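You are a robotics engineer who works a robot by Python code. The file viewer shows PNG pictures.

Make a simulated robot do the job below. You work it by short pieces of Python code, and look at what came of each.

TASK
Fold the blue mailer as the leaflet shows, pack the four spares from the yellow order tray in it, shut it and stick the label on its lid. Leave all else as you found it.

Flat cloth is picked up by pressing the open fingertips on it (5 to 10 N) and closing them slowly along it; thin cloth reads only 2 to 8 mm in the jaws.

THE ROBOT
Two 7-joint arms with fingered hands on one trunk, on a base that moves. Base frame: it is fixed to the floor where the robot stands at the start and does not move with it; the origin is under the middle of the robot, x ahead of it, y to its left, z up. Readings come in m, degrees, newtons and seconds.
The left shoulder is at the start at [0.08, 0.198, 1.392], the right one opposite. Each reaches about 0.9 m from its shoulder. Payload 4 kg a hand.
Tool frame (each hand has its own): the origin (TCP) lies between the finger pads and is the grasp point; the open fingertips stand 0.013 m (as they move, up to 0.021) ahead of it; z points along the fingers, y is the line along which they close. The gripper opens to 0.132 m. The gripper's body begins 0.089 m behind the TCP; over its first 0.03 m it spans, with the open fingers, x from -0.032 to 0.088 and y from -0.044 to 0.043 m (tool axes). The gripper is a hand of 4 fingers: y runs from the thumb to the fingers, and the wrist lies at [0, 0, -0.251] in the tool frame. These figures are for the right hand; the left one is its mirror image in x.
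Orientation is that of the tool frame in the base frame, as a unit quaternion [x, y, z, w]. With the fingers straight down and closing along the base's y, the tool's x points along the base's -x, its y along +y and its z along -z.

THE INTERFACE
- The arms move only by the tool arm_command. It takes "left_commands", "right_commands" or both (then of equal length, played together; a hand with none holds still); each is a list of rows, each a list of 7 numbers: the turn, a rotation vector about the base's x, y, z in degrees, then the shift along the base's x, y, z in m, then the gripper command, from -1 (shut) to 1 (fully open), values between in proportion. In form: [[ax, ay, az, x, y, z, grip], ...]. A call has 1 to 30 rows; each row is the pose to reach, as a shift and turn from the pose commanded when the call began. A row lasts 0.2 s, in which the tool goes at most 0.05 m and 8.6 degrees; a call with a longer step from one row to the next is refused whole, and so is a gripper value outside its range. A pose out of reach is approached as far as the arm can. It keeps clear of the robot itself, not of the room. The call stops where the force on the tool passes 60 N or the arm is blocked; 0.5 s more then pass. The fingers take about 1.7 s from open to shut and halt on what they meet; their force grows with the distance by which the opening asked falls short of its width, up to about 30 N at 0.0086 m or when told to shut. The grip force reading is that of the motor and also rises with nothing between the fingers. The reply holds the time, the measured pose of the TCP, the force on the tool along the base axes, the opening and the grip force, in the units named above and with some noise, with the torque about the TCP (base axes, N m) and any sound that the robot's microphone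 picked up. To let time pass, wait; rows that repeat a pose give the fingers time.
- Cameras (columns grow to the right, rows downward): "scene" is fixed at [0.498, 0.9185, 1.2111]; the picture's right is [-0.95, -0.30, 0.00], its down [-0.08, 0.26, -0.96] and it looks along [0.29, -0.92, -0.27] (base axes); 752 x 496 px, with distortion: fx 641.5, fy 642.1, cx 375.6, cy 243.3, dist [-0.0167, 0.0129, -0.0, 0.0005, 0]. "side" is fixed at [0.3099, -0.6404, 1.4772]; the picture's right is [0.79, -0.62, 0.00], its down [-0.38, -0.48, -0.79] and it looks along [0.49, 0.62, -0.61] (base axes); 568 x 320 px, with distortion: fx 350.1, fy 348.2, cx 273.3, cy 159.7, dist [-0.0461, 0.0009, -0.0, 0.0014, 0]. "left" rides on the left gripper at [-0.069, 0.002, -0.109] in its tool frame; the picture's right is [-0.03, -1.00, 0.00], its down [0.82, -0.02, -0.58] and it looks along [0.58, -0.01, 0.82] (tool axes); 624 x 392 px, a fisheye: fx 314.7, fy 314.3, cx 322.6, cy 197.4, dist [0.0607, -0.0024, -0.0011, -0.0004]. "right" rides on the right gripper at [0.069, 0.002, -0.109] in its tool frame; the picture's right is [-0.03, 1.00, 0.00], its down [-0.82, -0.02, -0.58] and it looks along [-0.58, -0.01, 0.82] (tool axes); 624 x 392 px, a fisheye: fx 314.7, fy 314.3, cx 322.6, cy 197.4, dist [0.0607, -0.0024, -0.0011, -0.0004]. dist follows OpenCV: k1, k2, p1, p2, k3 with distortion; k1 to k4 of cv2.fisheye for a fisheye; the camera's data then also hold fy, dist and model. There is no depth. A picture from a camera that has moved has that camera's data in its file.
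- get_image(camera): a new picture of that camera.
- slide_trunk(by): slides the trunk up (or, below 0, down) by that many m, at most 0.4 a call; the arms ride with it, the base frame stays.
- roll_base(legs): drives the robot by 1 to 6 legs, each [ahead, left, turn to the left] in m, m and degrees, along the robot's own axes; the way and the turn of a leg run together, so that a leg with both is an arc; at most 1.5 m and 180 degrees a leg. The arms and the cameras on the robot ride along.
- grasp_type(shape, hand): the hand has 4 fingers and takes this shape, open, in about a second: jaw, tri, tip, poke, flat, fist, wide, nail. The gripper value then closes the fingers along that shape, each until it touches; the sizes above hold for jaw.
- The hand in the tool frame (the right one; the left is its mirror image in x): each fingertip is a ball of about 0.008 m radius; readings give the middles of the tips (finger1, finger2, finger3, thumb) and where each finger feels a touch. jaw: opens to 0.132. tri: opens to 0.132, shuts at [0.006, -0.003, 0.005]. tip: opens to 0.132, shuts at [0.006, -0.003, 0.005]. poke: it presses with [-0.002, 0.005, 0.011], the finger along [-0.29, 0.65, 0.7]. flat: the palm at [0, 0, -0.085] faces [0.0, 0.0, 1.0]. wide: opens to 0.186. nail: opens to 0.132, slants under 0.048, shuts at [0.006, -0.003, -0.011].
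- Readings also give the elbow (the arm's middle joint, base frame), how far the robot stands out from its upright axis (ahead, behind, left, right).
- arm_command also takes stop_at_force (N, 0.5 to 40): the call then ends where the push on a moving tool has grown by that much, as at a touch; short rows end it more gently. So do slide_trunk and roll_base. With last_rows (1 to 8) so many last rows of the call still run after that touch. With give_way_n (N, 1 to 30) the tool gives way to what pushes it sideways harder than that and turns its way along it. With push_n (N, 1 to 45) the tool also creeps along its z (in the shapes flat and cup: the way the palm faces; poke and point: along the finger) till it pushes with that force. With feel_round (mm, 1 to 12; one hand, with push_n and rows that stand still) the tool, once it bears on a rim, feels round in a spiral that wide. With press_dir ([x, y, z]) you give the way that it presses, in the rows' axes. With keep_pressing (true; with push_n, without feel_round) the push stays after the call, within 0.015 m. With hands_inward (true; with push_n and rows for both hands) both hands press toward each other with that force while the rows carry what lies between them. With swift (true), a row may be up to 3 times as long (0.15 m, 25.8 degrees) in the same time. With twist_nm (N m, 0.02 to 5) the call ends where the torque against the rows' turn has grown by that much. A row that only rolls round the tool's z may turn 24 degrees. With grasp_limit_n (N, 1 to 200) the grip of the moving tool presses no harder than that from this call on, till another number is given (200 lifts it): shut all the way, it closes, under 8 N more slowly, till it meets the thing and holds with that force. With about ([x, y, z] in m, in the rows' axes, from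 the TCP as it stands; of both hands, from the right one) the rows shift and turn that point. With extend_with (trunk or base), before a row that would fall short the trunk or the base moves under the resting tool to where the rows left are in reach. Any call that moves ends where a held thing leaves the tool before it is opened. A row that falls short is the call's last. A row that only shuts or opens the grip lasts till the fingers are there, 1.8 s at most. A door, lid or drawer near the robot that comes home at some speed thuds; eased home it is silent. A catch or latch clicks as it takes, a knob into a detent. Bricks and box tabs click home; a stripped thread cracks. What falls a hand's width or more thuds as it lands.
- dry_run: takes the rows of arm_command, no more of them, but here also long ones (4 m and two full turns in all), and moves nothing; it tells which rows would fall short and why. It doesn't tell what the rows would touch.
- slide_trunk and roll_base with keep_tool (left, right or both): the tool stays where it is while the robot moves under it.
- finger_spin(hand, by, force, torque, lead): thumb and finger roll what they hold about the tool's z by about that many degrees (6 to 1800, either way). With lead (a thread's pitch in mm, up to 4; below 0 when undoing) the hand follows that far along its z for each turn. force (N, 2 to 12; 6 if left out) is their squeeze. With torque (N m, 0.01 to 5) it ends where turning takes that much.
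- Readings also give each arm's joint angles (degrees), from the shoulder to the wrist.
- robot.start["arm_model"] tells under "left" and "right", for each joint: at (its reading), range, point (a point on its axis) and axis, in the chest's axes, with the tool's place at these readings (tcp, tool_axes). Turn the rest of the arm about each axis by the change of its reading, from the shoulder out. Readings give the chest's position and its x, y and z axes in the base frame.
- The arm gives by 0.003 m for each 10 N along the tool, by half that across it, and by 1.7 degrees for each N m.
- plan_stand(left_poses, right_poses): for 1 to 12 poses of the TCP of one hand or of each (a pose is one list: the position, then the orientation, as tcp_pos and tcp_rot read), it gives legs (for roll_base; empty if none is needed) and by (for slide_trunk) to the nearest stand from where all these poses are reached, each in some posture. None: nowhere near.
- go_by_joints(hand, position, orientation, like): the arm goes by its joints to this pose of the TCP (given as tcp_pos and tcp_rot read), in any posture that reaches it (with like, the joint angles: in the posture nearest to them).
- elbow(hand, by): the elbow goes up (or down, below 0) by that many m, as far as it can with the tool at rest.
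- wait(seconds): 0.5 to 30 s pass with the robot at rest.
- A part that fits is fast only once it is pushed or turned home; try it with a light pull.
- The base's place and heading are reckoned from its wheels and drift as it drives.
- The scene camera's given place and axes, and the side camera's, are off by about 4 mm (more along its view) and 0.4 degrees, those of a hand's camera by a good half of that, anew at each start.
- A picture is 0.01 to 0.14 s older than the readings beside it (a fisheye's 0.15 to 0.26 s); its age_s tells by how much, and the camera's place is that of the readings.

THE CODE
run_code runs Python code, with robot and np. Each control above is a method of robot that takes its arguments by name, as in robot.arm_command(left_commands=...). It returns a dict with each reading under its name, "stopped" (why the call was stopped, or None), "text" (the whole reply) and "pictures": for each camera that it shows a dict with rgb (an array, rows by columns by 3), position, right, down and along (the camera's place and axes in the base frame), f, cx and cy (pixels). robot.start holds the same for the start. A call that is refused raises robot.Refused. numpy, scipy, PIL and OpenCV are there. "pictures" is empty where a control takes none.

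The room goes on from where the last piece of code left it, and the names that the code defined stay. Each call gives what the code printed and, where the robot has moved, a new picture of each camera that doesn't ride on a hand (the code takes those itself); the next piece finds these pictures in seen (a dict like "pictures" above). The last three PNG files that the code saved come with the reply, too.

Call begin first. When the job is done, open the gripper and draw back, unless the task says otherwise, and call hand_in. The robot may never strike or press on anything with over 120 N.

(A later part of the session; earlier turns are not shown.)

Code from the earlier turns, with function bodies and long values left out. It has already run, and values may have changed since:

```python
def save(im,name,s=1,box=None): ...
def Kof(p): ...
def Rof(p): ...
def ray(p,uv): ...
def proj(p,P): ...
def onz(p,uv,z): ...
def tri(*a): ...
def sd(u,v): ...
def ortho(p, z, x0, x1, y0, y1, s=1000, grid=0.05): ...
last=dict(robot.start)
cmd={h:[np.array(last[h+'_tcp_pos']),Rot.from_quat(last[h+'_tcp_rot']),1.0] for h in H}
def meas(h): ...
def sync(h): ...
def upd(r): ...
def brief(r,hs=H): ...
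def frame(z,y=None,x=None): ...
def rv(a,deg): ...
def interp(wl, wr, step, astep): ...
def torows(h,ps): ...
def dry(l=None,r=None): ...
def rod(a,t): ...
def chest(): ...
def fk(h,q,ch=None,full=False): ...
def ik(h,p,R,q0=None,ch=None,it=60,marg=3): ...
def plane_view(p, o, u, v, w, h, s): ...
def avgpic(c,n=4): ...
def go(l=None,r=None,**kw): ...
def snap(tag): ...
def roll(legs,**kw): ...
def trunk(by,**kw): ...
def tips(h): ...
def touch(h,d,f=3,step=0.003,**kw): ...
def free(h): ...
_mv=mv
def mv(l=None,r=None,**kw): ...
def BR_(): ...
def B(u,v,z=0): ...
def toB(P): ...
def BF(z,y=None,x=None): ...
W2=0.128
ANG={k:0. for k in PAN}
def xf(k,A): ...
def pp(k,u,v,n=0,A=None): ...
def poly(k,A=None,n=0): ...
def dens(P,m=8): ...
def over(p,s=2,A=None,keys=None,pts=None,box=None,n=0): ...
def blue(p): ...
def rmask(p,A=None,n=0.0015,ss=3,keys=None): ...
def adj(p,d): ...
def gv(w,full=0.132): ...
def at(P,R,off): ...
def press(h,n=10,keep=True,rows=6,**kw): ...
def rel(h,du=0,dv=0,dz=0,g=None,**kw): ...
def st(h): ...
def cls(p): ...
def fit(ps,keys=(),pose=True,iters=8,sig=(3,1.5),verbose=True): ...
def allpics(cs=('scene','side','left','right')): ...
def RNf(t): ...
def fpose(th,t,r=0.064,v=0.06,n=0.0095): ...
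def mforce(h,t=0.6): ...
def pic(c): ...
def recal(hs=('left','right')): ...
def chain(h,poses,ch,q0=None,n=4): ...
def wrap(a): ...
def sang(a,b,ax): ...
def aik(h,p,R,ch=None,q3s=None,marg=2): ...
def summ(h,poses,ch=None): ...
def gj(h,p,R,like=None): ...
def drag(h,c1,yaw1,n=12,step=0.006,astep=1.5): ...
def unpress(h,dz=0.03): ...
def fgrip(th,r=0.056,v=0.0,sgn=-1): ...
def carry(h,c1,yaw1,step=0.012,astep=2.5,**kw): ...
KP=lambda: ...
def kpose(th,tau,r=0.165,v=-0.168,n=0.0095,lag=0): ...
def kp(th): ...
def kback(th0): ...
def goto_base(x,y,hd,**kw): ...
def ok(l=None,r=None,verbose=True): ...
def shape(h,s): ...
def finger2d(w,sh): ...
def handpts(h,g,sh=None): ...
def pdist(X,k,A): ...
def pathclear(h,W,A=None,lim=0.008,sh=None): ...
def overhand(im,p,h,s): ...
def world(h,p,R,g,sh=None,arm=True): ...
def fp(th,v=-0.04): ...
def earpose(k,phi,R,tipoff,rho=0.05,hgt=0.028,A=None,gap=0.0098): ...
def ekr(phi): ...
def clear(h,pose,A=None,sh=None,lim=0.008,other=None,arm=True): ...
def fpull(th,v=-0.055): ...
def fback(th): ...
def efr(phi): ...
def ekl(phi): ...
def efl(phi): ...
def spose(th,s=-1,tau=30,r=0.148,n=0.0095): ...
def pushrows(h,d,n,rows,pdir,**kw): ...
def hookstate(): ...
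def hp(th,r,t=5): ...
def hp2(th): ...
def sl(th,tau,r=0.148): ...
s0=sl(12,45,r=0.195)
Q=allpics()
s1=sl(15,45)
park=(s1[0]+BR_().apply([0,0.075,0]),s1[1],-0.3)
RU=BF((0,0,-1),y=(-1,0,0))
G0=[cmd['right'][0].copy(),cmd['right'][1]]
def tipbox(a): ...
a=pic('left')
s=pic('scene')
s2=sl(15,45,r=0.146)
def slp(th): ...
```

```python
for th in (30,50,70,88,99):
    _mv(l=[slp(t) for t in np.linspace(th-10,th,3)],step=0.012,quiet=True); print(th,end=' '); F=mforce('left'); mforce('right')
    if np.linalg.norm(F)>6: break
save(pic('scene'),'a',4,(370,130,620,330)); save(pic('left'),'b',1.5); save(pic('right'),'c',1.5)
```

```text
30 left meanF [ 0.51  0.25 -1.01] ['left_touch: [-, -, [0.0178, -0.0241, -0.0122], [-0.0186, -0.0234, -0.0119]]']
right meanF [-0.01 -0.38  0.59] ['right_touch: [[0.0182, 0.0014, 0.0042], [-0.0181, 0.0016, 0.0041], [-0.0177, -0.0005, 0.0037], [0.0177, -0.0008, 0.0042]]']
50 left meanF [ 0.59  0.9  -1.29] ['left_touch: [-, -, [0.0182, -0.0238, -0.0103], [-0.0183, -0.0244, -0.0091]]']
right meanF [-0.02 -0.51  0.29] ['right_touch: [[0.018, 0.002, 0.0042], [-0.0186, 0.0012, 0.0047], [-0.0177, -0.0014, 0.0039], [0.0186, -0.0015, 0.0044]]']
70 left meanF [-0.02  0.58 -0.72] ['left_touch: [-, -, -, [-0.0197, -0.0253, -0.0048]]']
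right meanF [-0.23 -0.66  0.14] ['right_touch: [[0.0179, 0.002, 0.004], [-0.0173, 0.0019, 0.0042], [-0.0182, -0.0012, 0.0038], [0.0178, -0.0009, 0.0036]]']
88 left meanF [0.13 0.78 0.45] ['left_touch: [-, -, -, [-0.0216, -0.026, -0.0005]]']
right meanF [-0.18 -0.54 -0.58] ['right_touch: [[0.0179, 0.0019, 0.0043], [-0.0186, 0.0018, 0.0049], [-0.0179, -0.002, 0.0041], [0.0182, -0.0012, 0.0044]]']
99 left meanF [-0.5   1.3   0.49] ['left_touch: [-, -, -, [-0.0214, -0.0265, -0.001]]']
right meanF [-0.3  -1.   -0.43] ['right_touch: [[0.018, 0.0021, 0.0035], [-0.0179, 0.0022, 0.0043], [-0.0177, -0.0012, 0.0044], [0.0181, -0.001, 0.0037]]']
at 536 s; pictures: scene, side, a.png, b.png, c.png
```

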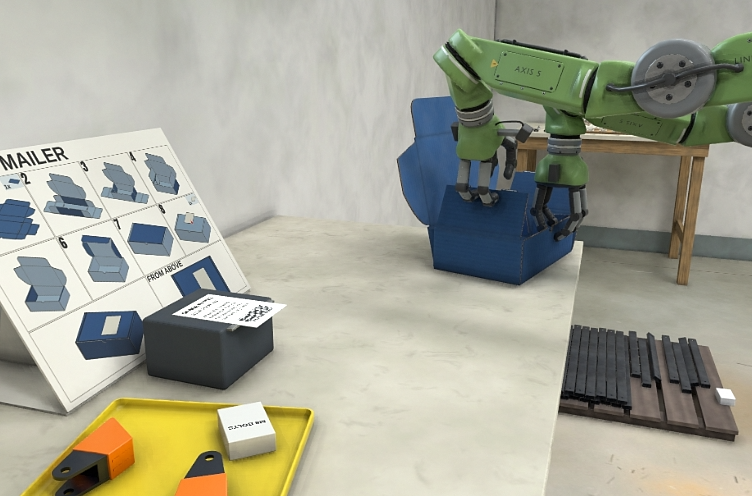

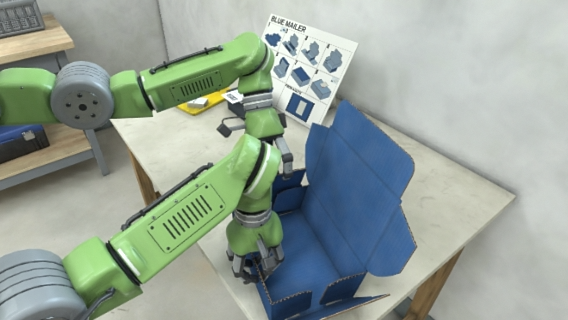

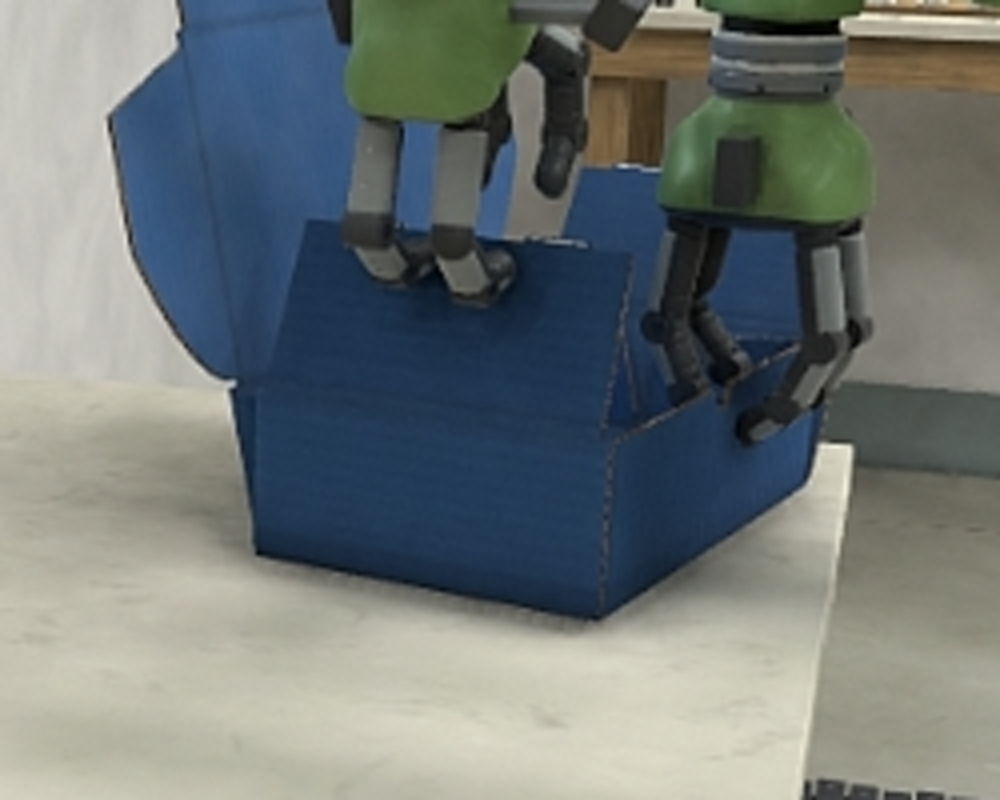

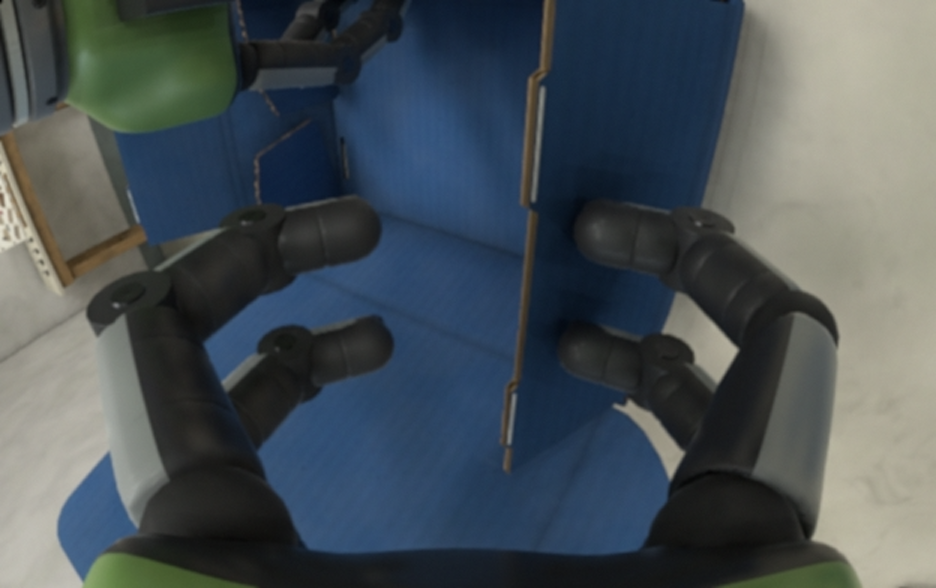

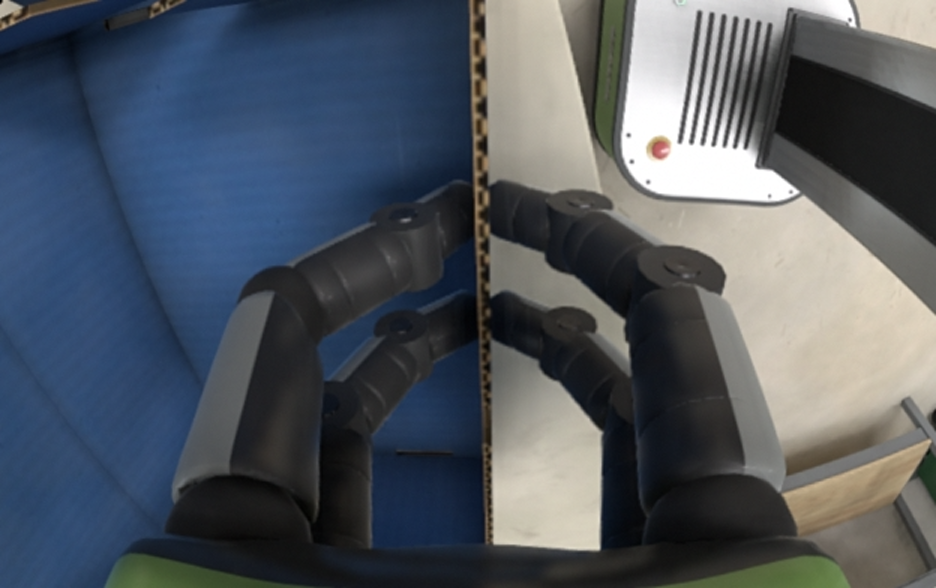

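```python
_mv(l=[slp(t) for t in (90,80,70,60,55)],step=0.015,quiet=True); sync('left'); st('left')
ANG['SL']=55;ANG['PL']=7;ANG['IL']=7
W=[(cmd['left'][0]+BR_().apply([0,0.01,0.0]),),(cmd['left'][0]+BR_().apply([0,0.035,0.035]),),(cmd['left'][0]+BR_().apply([0,0.13,0.03]),)]; pathclear('left',W); go(l=W,step=0.02,quiet=True)
shape('left','jaw')
def rollpose(be,s,u=0.0,dv=0,dz=0,dw=0):
    b=np.radians(be); rho=np.interp(be,[40,100,180],[0.055,0.055,0.05]); zO=np.interp(be,[40,100,170],[0.045,0.045,0.031])
    h2=np.array([W2,0.0795])+0.0065*np.array([-np.sin(b/2),np.cos(b/2)])
    U=h2+rho*np.array([-np.sin(b),np.cos(b)])+0.0095*np.array([np.cos(b),np.sin(b)]); O=np.array([W2+0.010,zO])
    y=U-O; w=np.linalg.norm(y)-0.016+dw; y/=np.linalg.norm(y); z=np.array([-y[1],y[0]]); M=(U+O)/2-z*0.006
    R=BF((0,s*z[0],z[1]),y=(0,s*y[0],y[1]))
    return (B(u,s*(M[0]+dv),M[1]+dz),R,float(np.clip(gv(w),-1,1)))
for be in (40,65,90,115,135,155,170,178):
    ps=rollpose(be,1); print(be,toB(ps[0]),BR_().inv().apply(ps[1].apply([0,0,1])).round(2),round((ps[2]+1)*.066,4),clear('left',ps,A={'SL':90,'PL':be/2,'IL':be/2},lim=0.005))
a0=rollpose(40,1,dv=0.135,dz=-0.022)
W=[(a0[0]+[0,0,0.04],a0[1],a0[2]),a0]; pathclear('left',W)
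print(ok(l=W+[rollpose(40,1,dv=0.06,dz=-0.01)]+[rollpose(b,1) for b in (40,70,100,135,170)]))
Q=allpics(); save(over(Q['scene'],4,box=(370,130,620,330)),'a'); save(over(Q['left'],1.5),'b')
```

```text
left F [-0.8  0.6 -0.7] tips [[-0.0202, 0.1688, 0.1515], [0.0164, 0.1685, 0.1501], [0.0166, 0.2209, 0.1164], [-0.02, 0.2197, 0.1157]] []
left path of 11 {}
40 [-0.      0.1233  0.0919] [-0.   -0.91 -0.41] 0.0816 {'tip-1/eFL': 2, 'tip-1/SL': 0, 'tip+1/IL': -1}
65 [0.     0.113  0.0847] [-0.   -0.77 -0.64] 0.0772 {'tip-1/eFL': 2, 'tip-1/SL': 0, 'tip+1/IL': -1}
90 [0.     0.1066 0.0742] [-0.   -0.57 -0.82] 0.0689 {'tip-1/eFL': 2, 'tip-1/SL': 0, 'tip+1/IL': -1}
115 [-0.      0.1059  0.061 ] [ 0.   -0.36 -0.93] 0.0575 {'tip-1/eFL': 3, 'tip-1/SL': 0, 'tip+1/IL': -1}
135 [-0.      0.1093  0.0505] [-0.   -0.22 -0.98] 0.0455 {'tip-1/eFL': 3, 'tip-1/SL': 0, 'tip+1/IL': 0}
155 [0.     0.1152 0.0421] [ 0.   -0.09 -1.  ] 0.0309 {'tip-1/eFL': 3, 'tip-1/SL': 0, 'tip+1/IL': 0}
170 [-0.      0.1208  0.0374] [ 0.   -0.02 -1.  ] 0.0186 {'tip-1/eFL': 3, 'tip-1/SL': 1, 'tip+1/IL': 0}
178 [-0.      0.1239  0.0364] [ 0.    0.04 -1.  ] 0.0118 {'tip-1/eFL': 3, 'tip+1/eKL': -2, 'dist+1/eKL': 4, 'tip-1/SL': 0, 'tip+1/IL': 0}
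left path of 9 {}
True
at 542 s; pictures: scene, side, a.png, b.png
```

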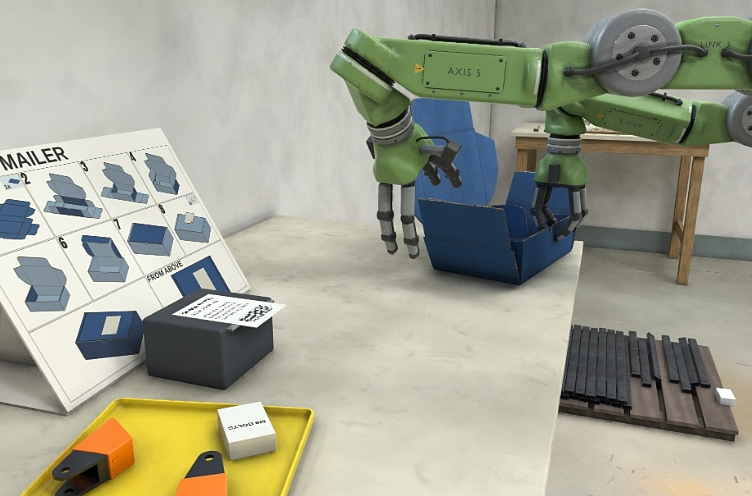

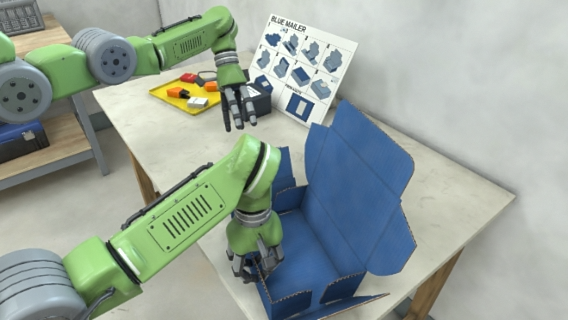

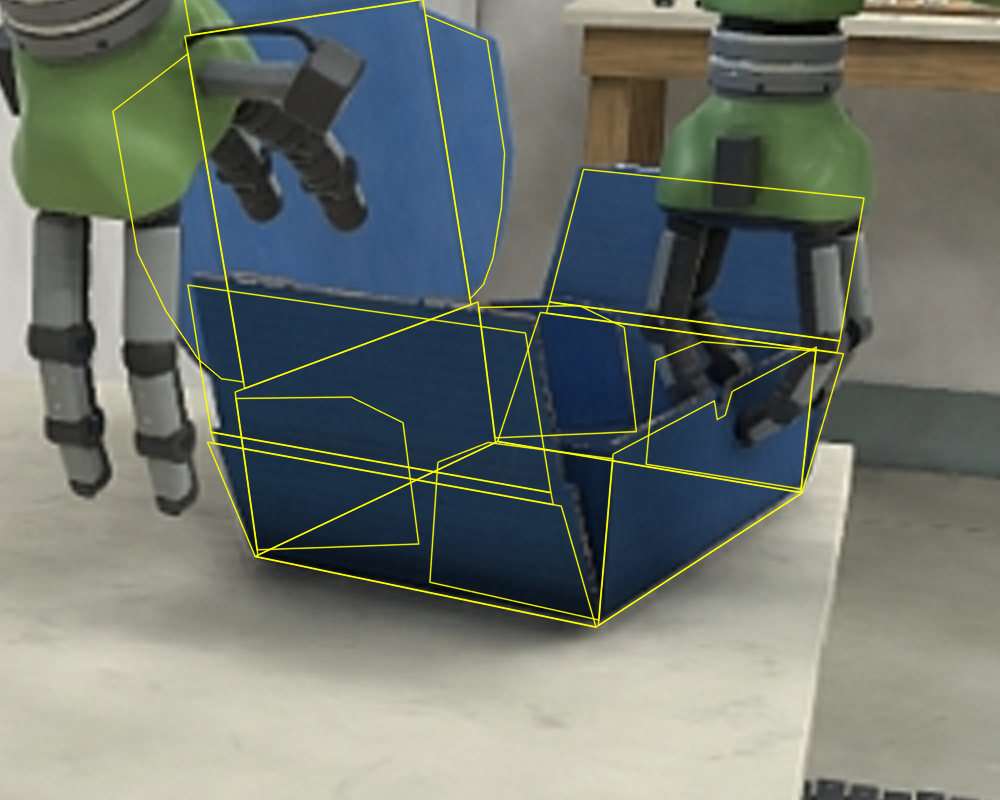

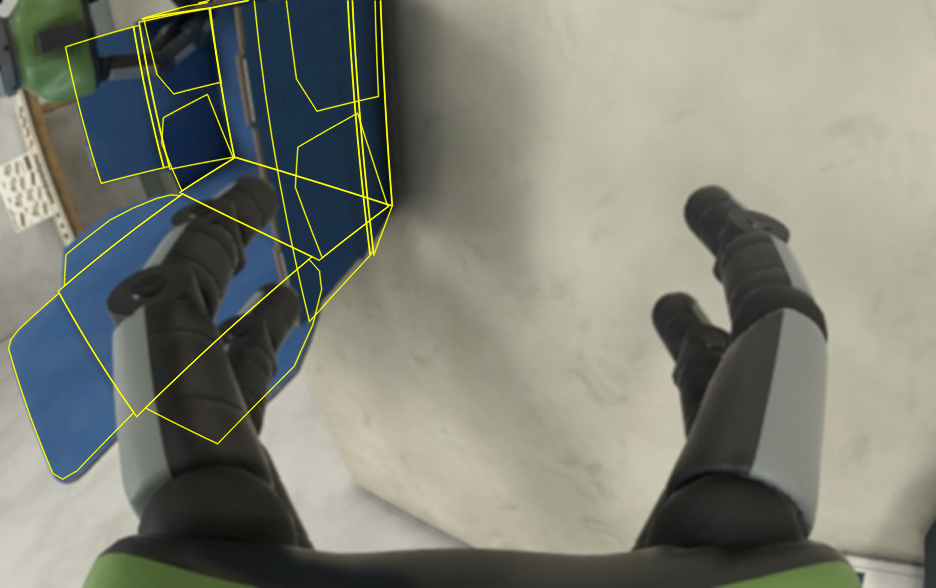

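```python
_mv(r=(cmd['right'][0]+[0,0,-0.002],),quiet=True); mforce('right')
go(l=W,quiet=True); st('left')
_mv(l=[rollpose(40,1,dv=0.07,dz=-0.012),rollpose(40,1,dv=0.03,dz=-0.003),rollpose(40,1,dv=0.006)],step=0.008,quiet=True); mforce('left')
for be in (40,60,80,95):
    _mv(l=[rollpose(b,1) for b in ((be,) if be==40 else (be-10,be))],step=0.008,astep=3,quiet=True); print(be,end=' '); F=mforce('left'); 
    if np.linalg.norm(F)>7: break
mforce('right')
save(pic('scene'),'a',4,(370,130,620,330)); save(pic('left'),'b',1.5); save(pic('side'),'c',4,(170,100,400,300))
```

```text
right meanF [0.26 0.43 0.08] ['right_touch: [[0.0188, 0.0015, 0.0048], [-0.0183, 0.0021, 0.0044], [-0.0178, -0.001, 0.0038], [0.0181, -0.0012, 0.0041]]']
left F [-0.7  0.5  0.5] tips [[-0.018, 0.2335, 0.1115], [0.018, 0.2336, 0.1114], [0.0174, 0.2739, 0.0235], [-0.0189, 0.2732, 0.023]] []
left meanF [0.12 2.14 0.64] ['left_touch: [[-0.022, 0.0506, 0.0136], -, -, -]']
40 left meanF [-0.03  3.94  1.8 ] ['left_touch: [[-0.023, 0.0517, 0.0148], [0.0142, 0.0518, 0.014], [0.0174, -0.0475, 0.0131], [-0.0192, -0.0462, 0.0123]]']
60 left meanF [ 0.79  4.25 -0.13] ['left_touch: [[-0.0225, 0.0418, 0.0137], -, [0.018, -0.0394, 0.0107], [-0.018, -0.0398, 0.011]]']
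80 left meanF [0.5  1.81 2.35] ['left_touch: [[-0.0203, 0.0457, 0.0147], -, -, -]']
95 left meanF [-0.05  1.23  1.83] ['left_touch: [[-0.0202, 0.0383, 0.0115], [0.017, 0.0379, 0.0117], -, -]']
right meanF [ 0.15 -2.03  1.12] ['right_touch: [[0.0193, 0.0039, 0.0042], [-0.0178, 0.0018, 0.0043], [-0.019, -0.0006, 0.0042], [0.018, 0.0001, 0.0046]]']
at 558 s; pictures: scene, side, a.png, b.png, c.png
```

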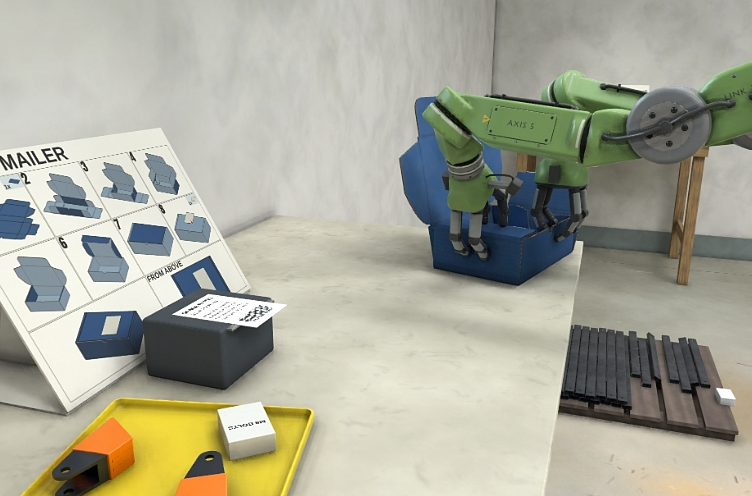

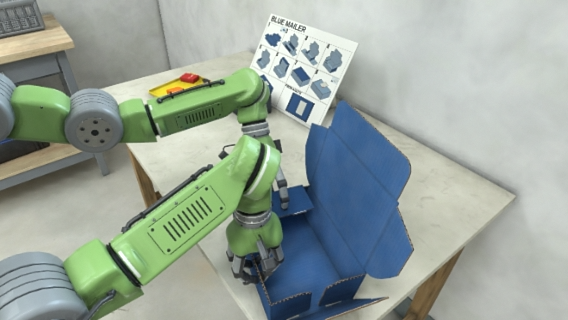

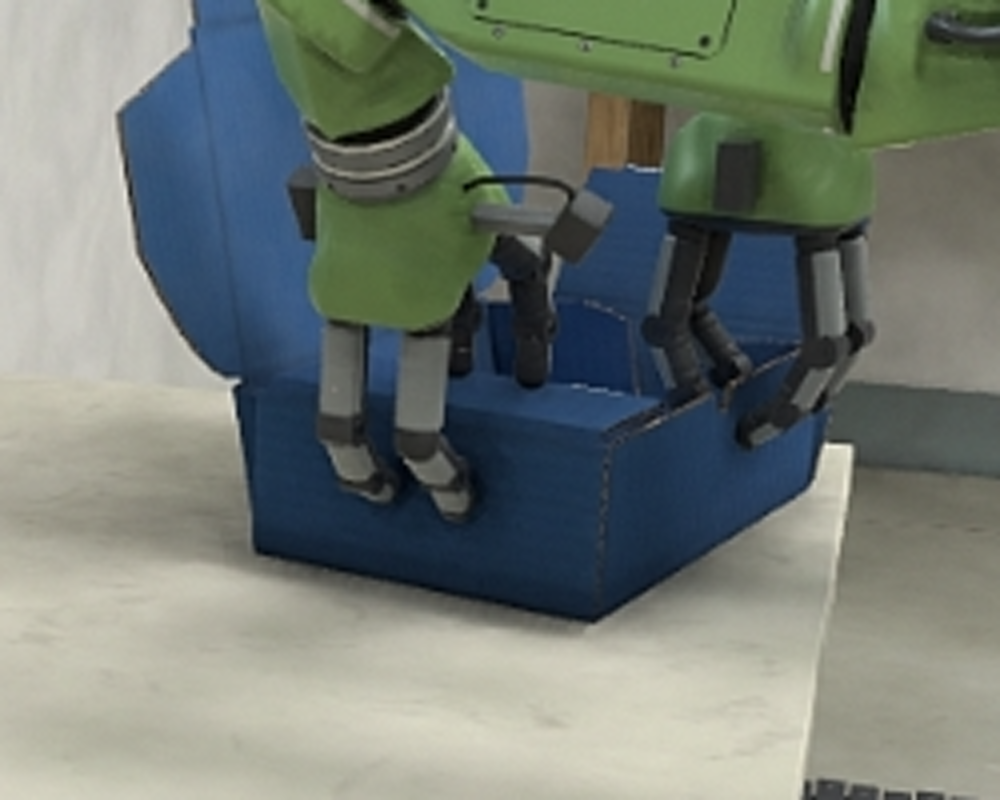

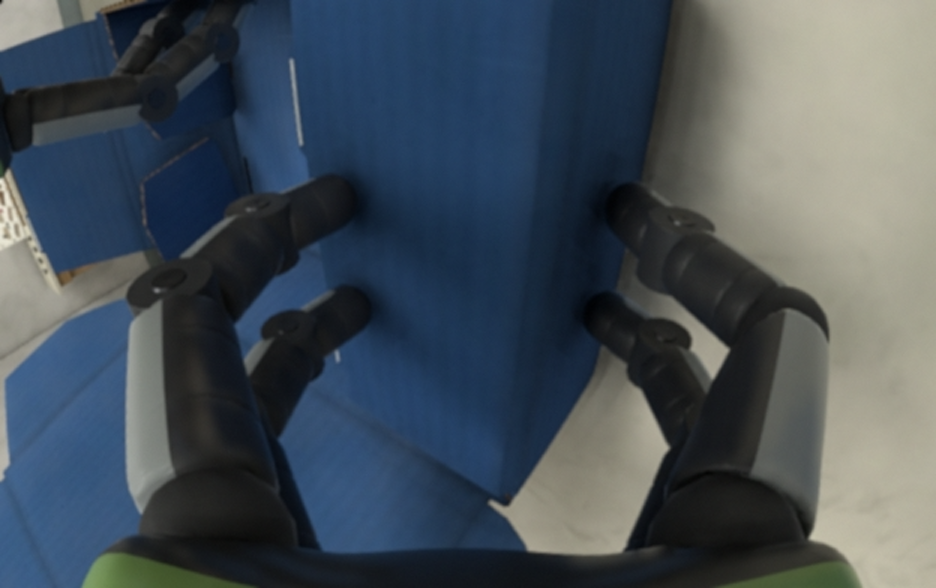

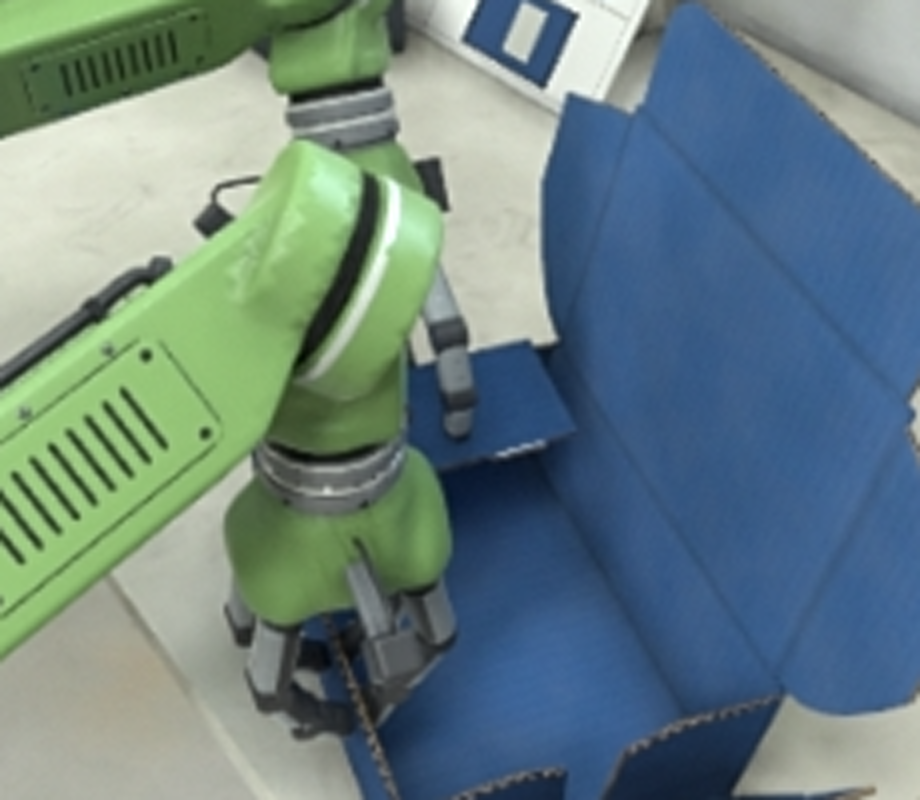

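```python
for be in (112,128,144,158):
    res=_mv(l=[rollpose(b,1,dv=-0.001) for b in (be-8,be)],step=0.008,astep=3,quiet=True); print(be,'w',last['left_grip_width'],'gf',last['left_gripper_force'],[l for l in res['text'].split('\n') if 'sound' in l or 'click' in l],end=' '); F=mforce('left'); 
    if np.linalg.norm(F)>9: break
mforce('right')
save(pic('scene'),'a',4,(370,130,620,330)); save(pic('left'),'b',1.5); save(pic('side'),'c',4,(170,100,400,300))
```

```text
112 w 0.0574 gf 2.1 [] left meanF [-0.21  1.79  4.33] ['left_touch: [[-0.0191, 0.0339, 0.0114], [0.0188, 0.0338, 0.01], [0.0173, -0.0325, 0.0078], [-0.0179, -0.0333, 0.0078]]']
128 w 0.0559 gf 5.1 [] left meanF [-3.19  0.91 15.34] ['left_touch: [[-0.0184, 0.0347, 0.0125], [0.0179, 0.0336, 0.0126], [0.0178, -0.0281, 0.0067], [-0.0178, -0.0288, 0.0068]]']
right meanF [ 1.74 -1.26  0.22] ['right_touch: [[0.0183, 0.003, 0.0035], [-0.018, 0.0012, 0.0046], [-0.0193, -0.0013, 0.0039], [0.0179, -0.0001, 0.0043]]']
at 562 s; pictures: scene, side, a.png, b.png, c.png
```

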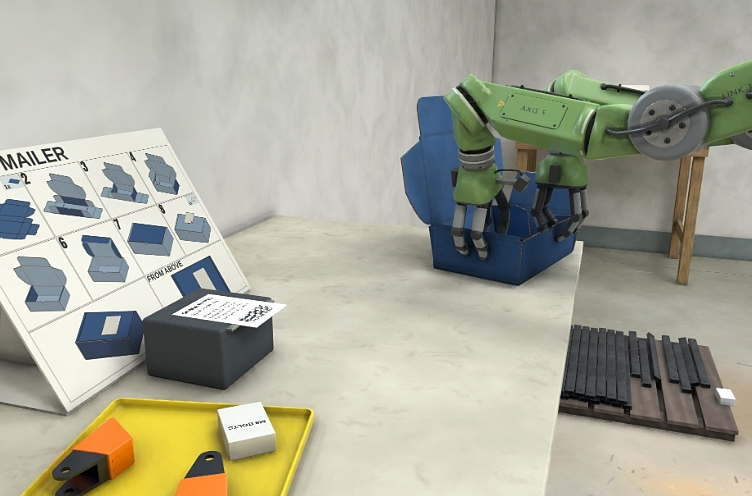

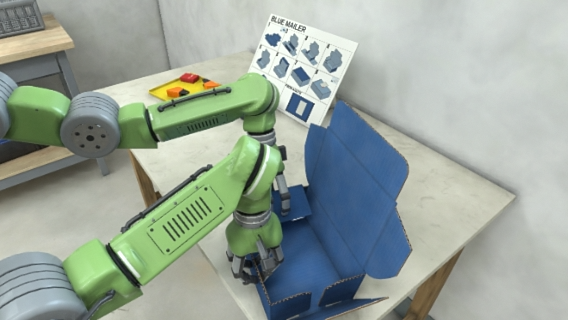

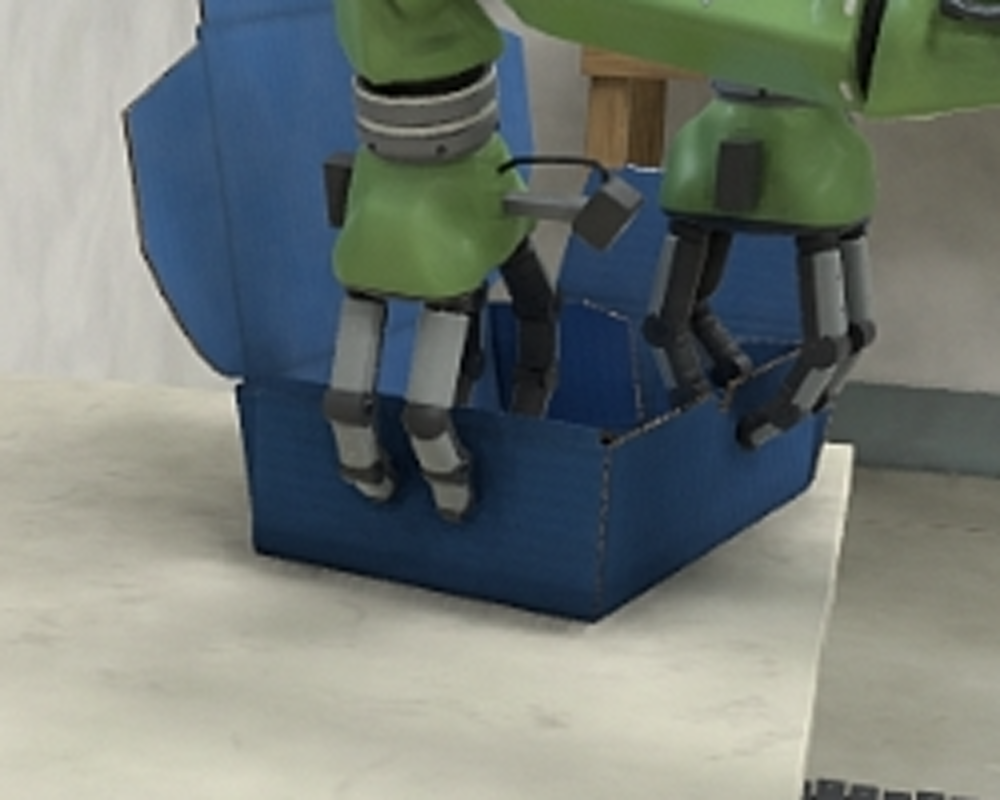

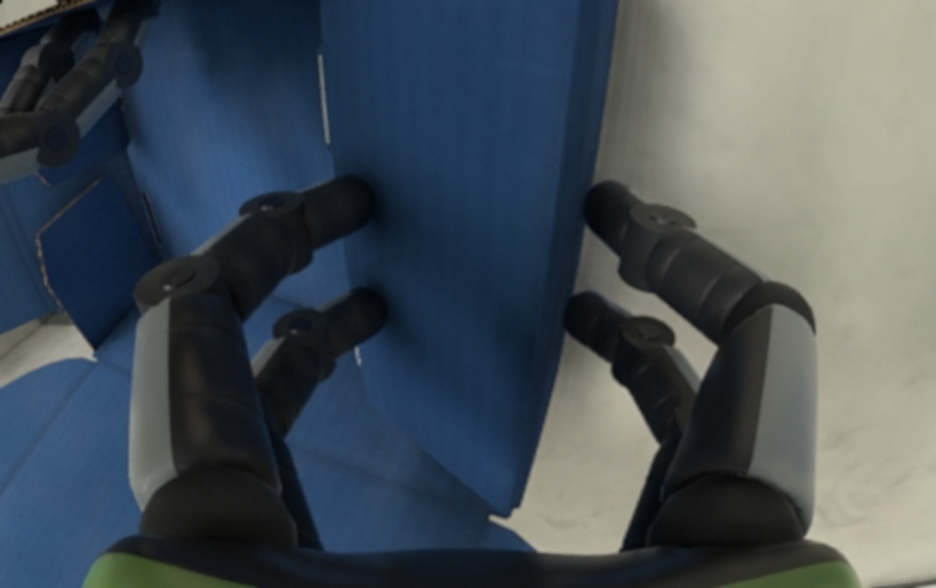

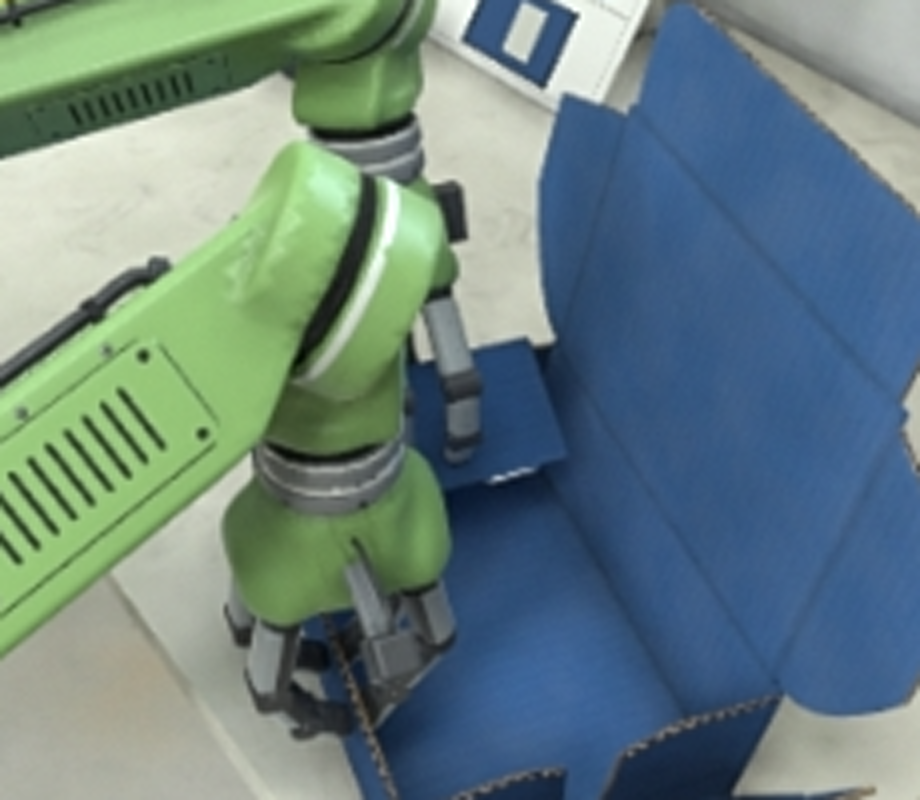

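```python
save(pic('right'),'c',2)
_mv(l=[rollpose(b,1,dv=-0.001) for b in (115,100,85,70,60)],step=0.008,astep=3,quiet=True); mforce('left')
save(avgpic('side',3),'a',8,(235,150,335,250)); save(pic('right'),'b',2)
```

```text
left meanF [ 0.29  1.83 -0.82] ['left_touch: [-, -, [0.0171, -0.0432, 0.011], [-0.0189, -0.0438, 0.0096]]']
at 567 s; pictures: scene, side, c.png, a.png, b.png
```

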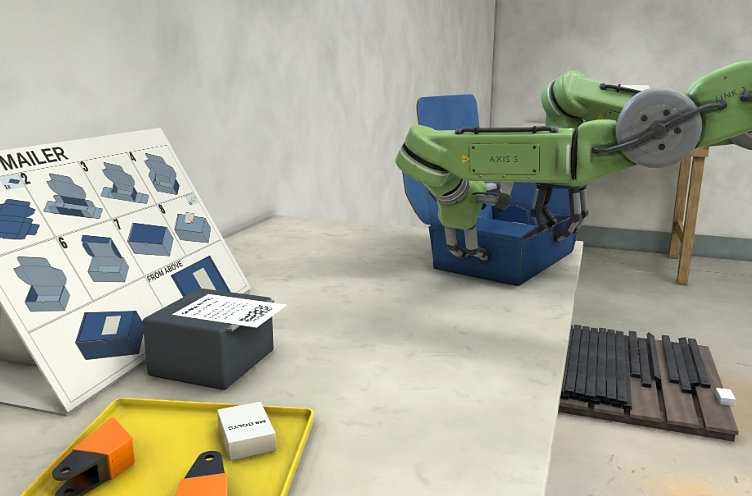

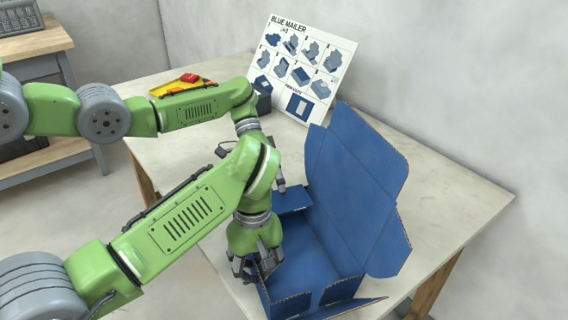

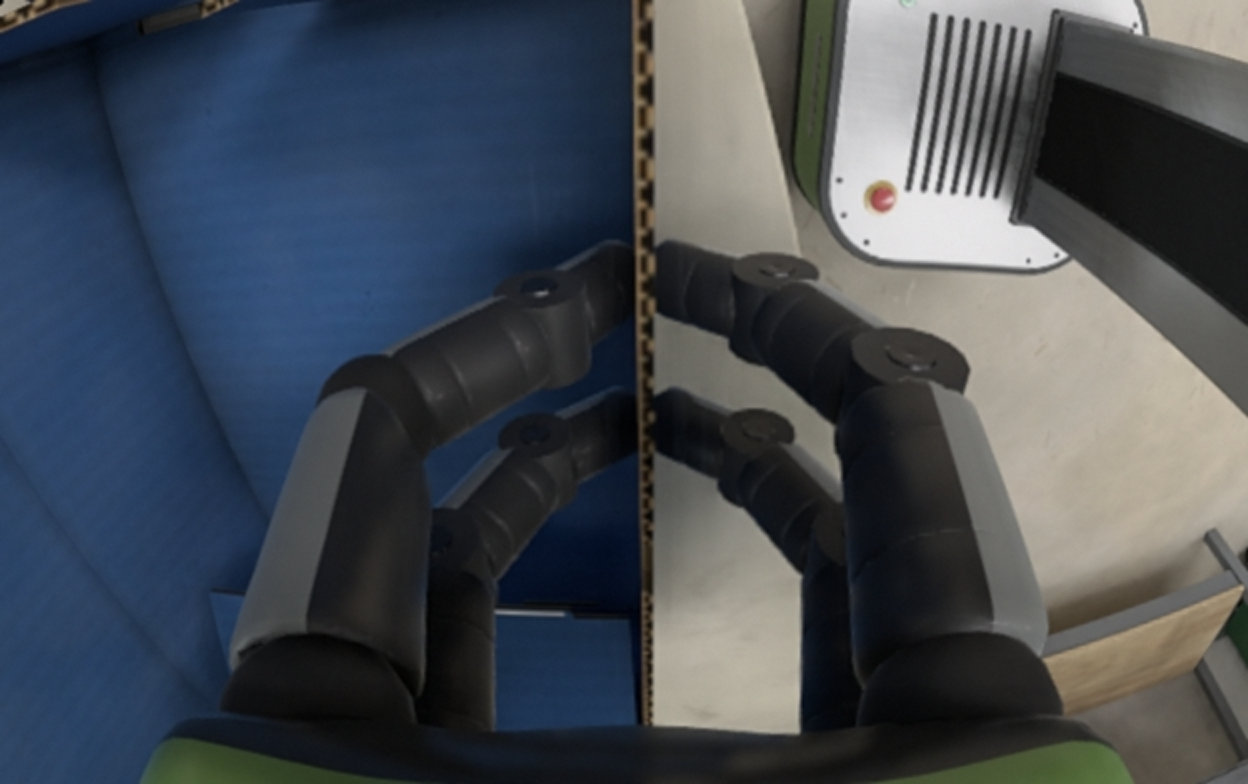

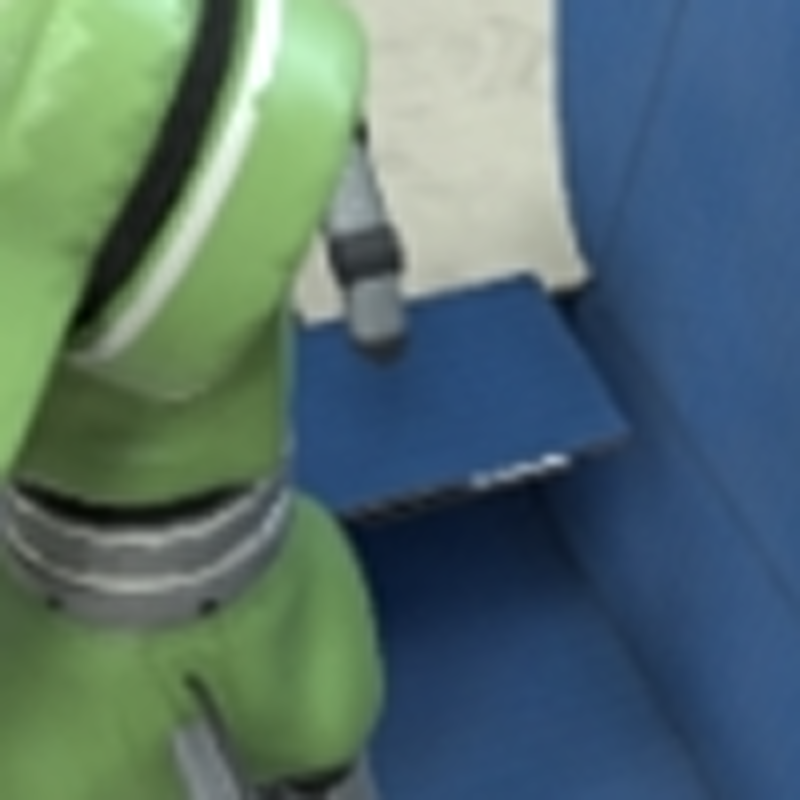

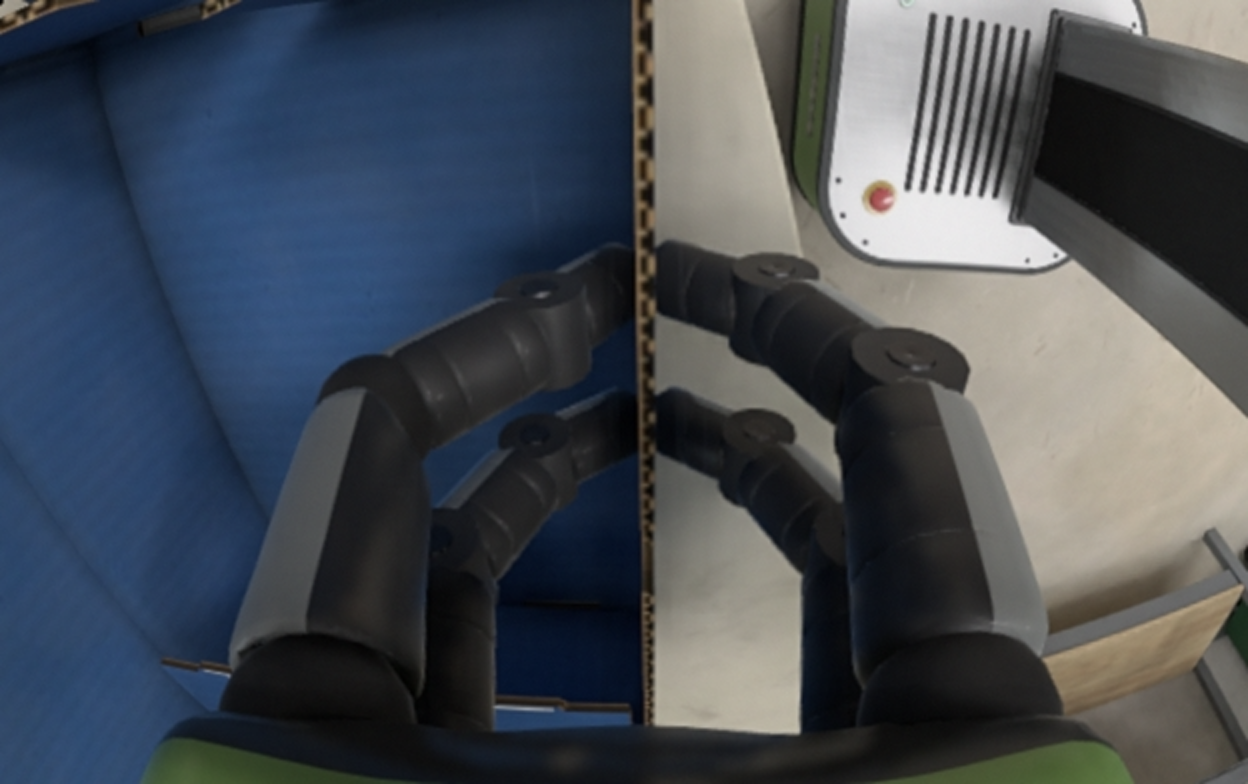

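```python
sync('left')
go(l=[rollpose(60,1,dv=0.02,dz=0.008),rollpose(50,1,dv=0.05,dz=0.01),rollpose(45,1,dv=0.12,dz=0.02)],step=0.012,quiet=True); st('left')
mv(r=(None,None,gv(0.05)),grasp_limit_n=200,quiet=True); sync('right')
ANG['SL']=60;ANG['PL']=45;ANG['IL']=45
RU=BF((0,0,-1),y=(-1,0,0))
go(r=[(cmd['right'][0]+[0,0,0.06],),(B(-0.02,-0.0,0.13),RU,gv(0.10))],quiet=True)
Q=allpics(); fit([Q['left'],Q['right'],Q['scene']],['SL','IL','K']); 
save(over(Q['right'],2),'a'); save(Q['right'],'b',2); save(over(Q['scene'],4,box=(370,130,620,330)),'c')
```

```text
left F [-0.4 -0.5  0.8] tips [[-0.0173, 0.2137, 0.1502], [0.0185, 0.2133, 0.1493], [0.0187, 0.2576, 0.0643], [-0.0172, 0.2579, 0.0641]] []
fit {'x': 0.6199, 'y': -0.3011, 'yaw': -18.4995, 'SL': 65.211, 'IL': 43.1899, 'K': 81.9053} cost 2164.3
at 573 s; pictures: scene, side, a.png, b.png, c.png
```

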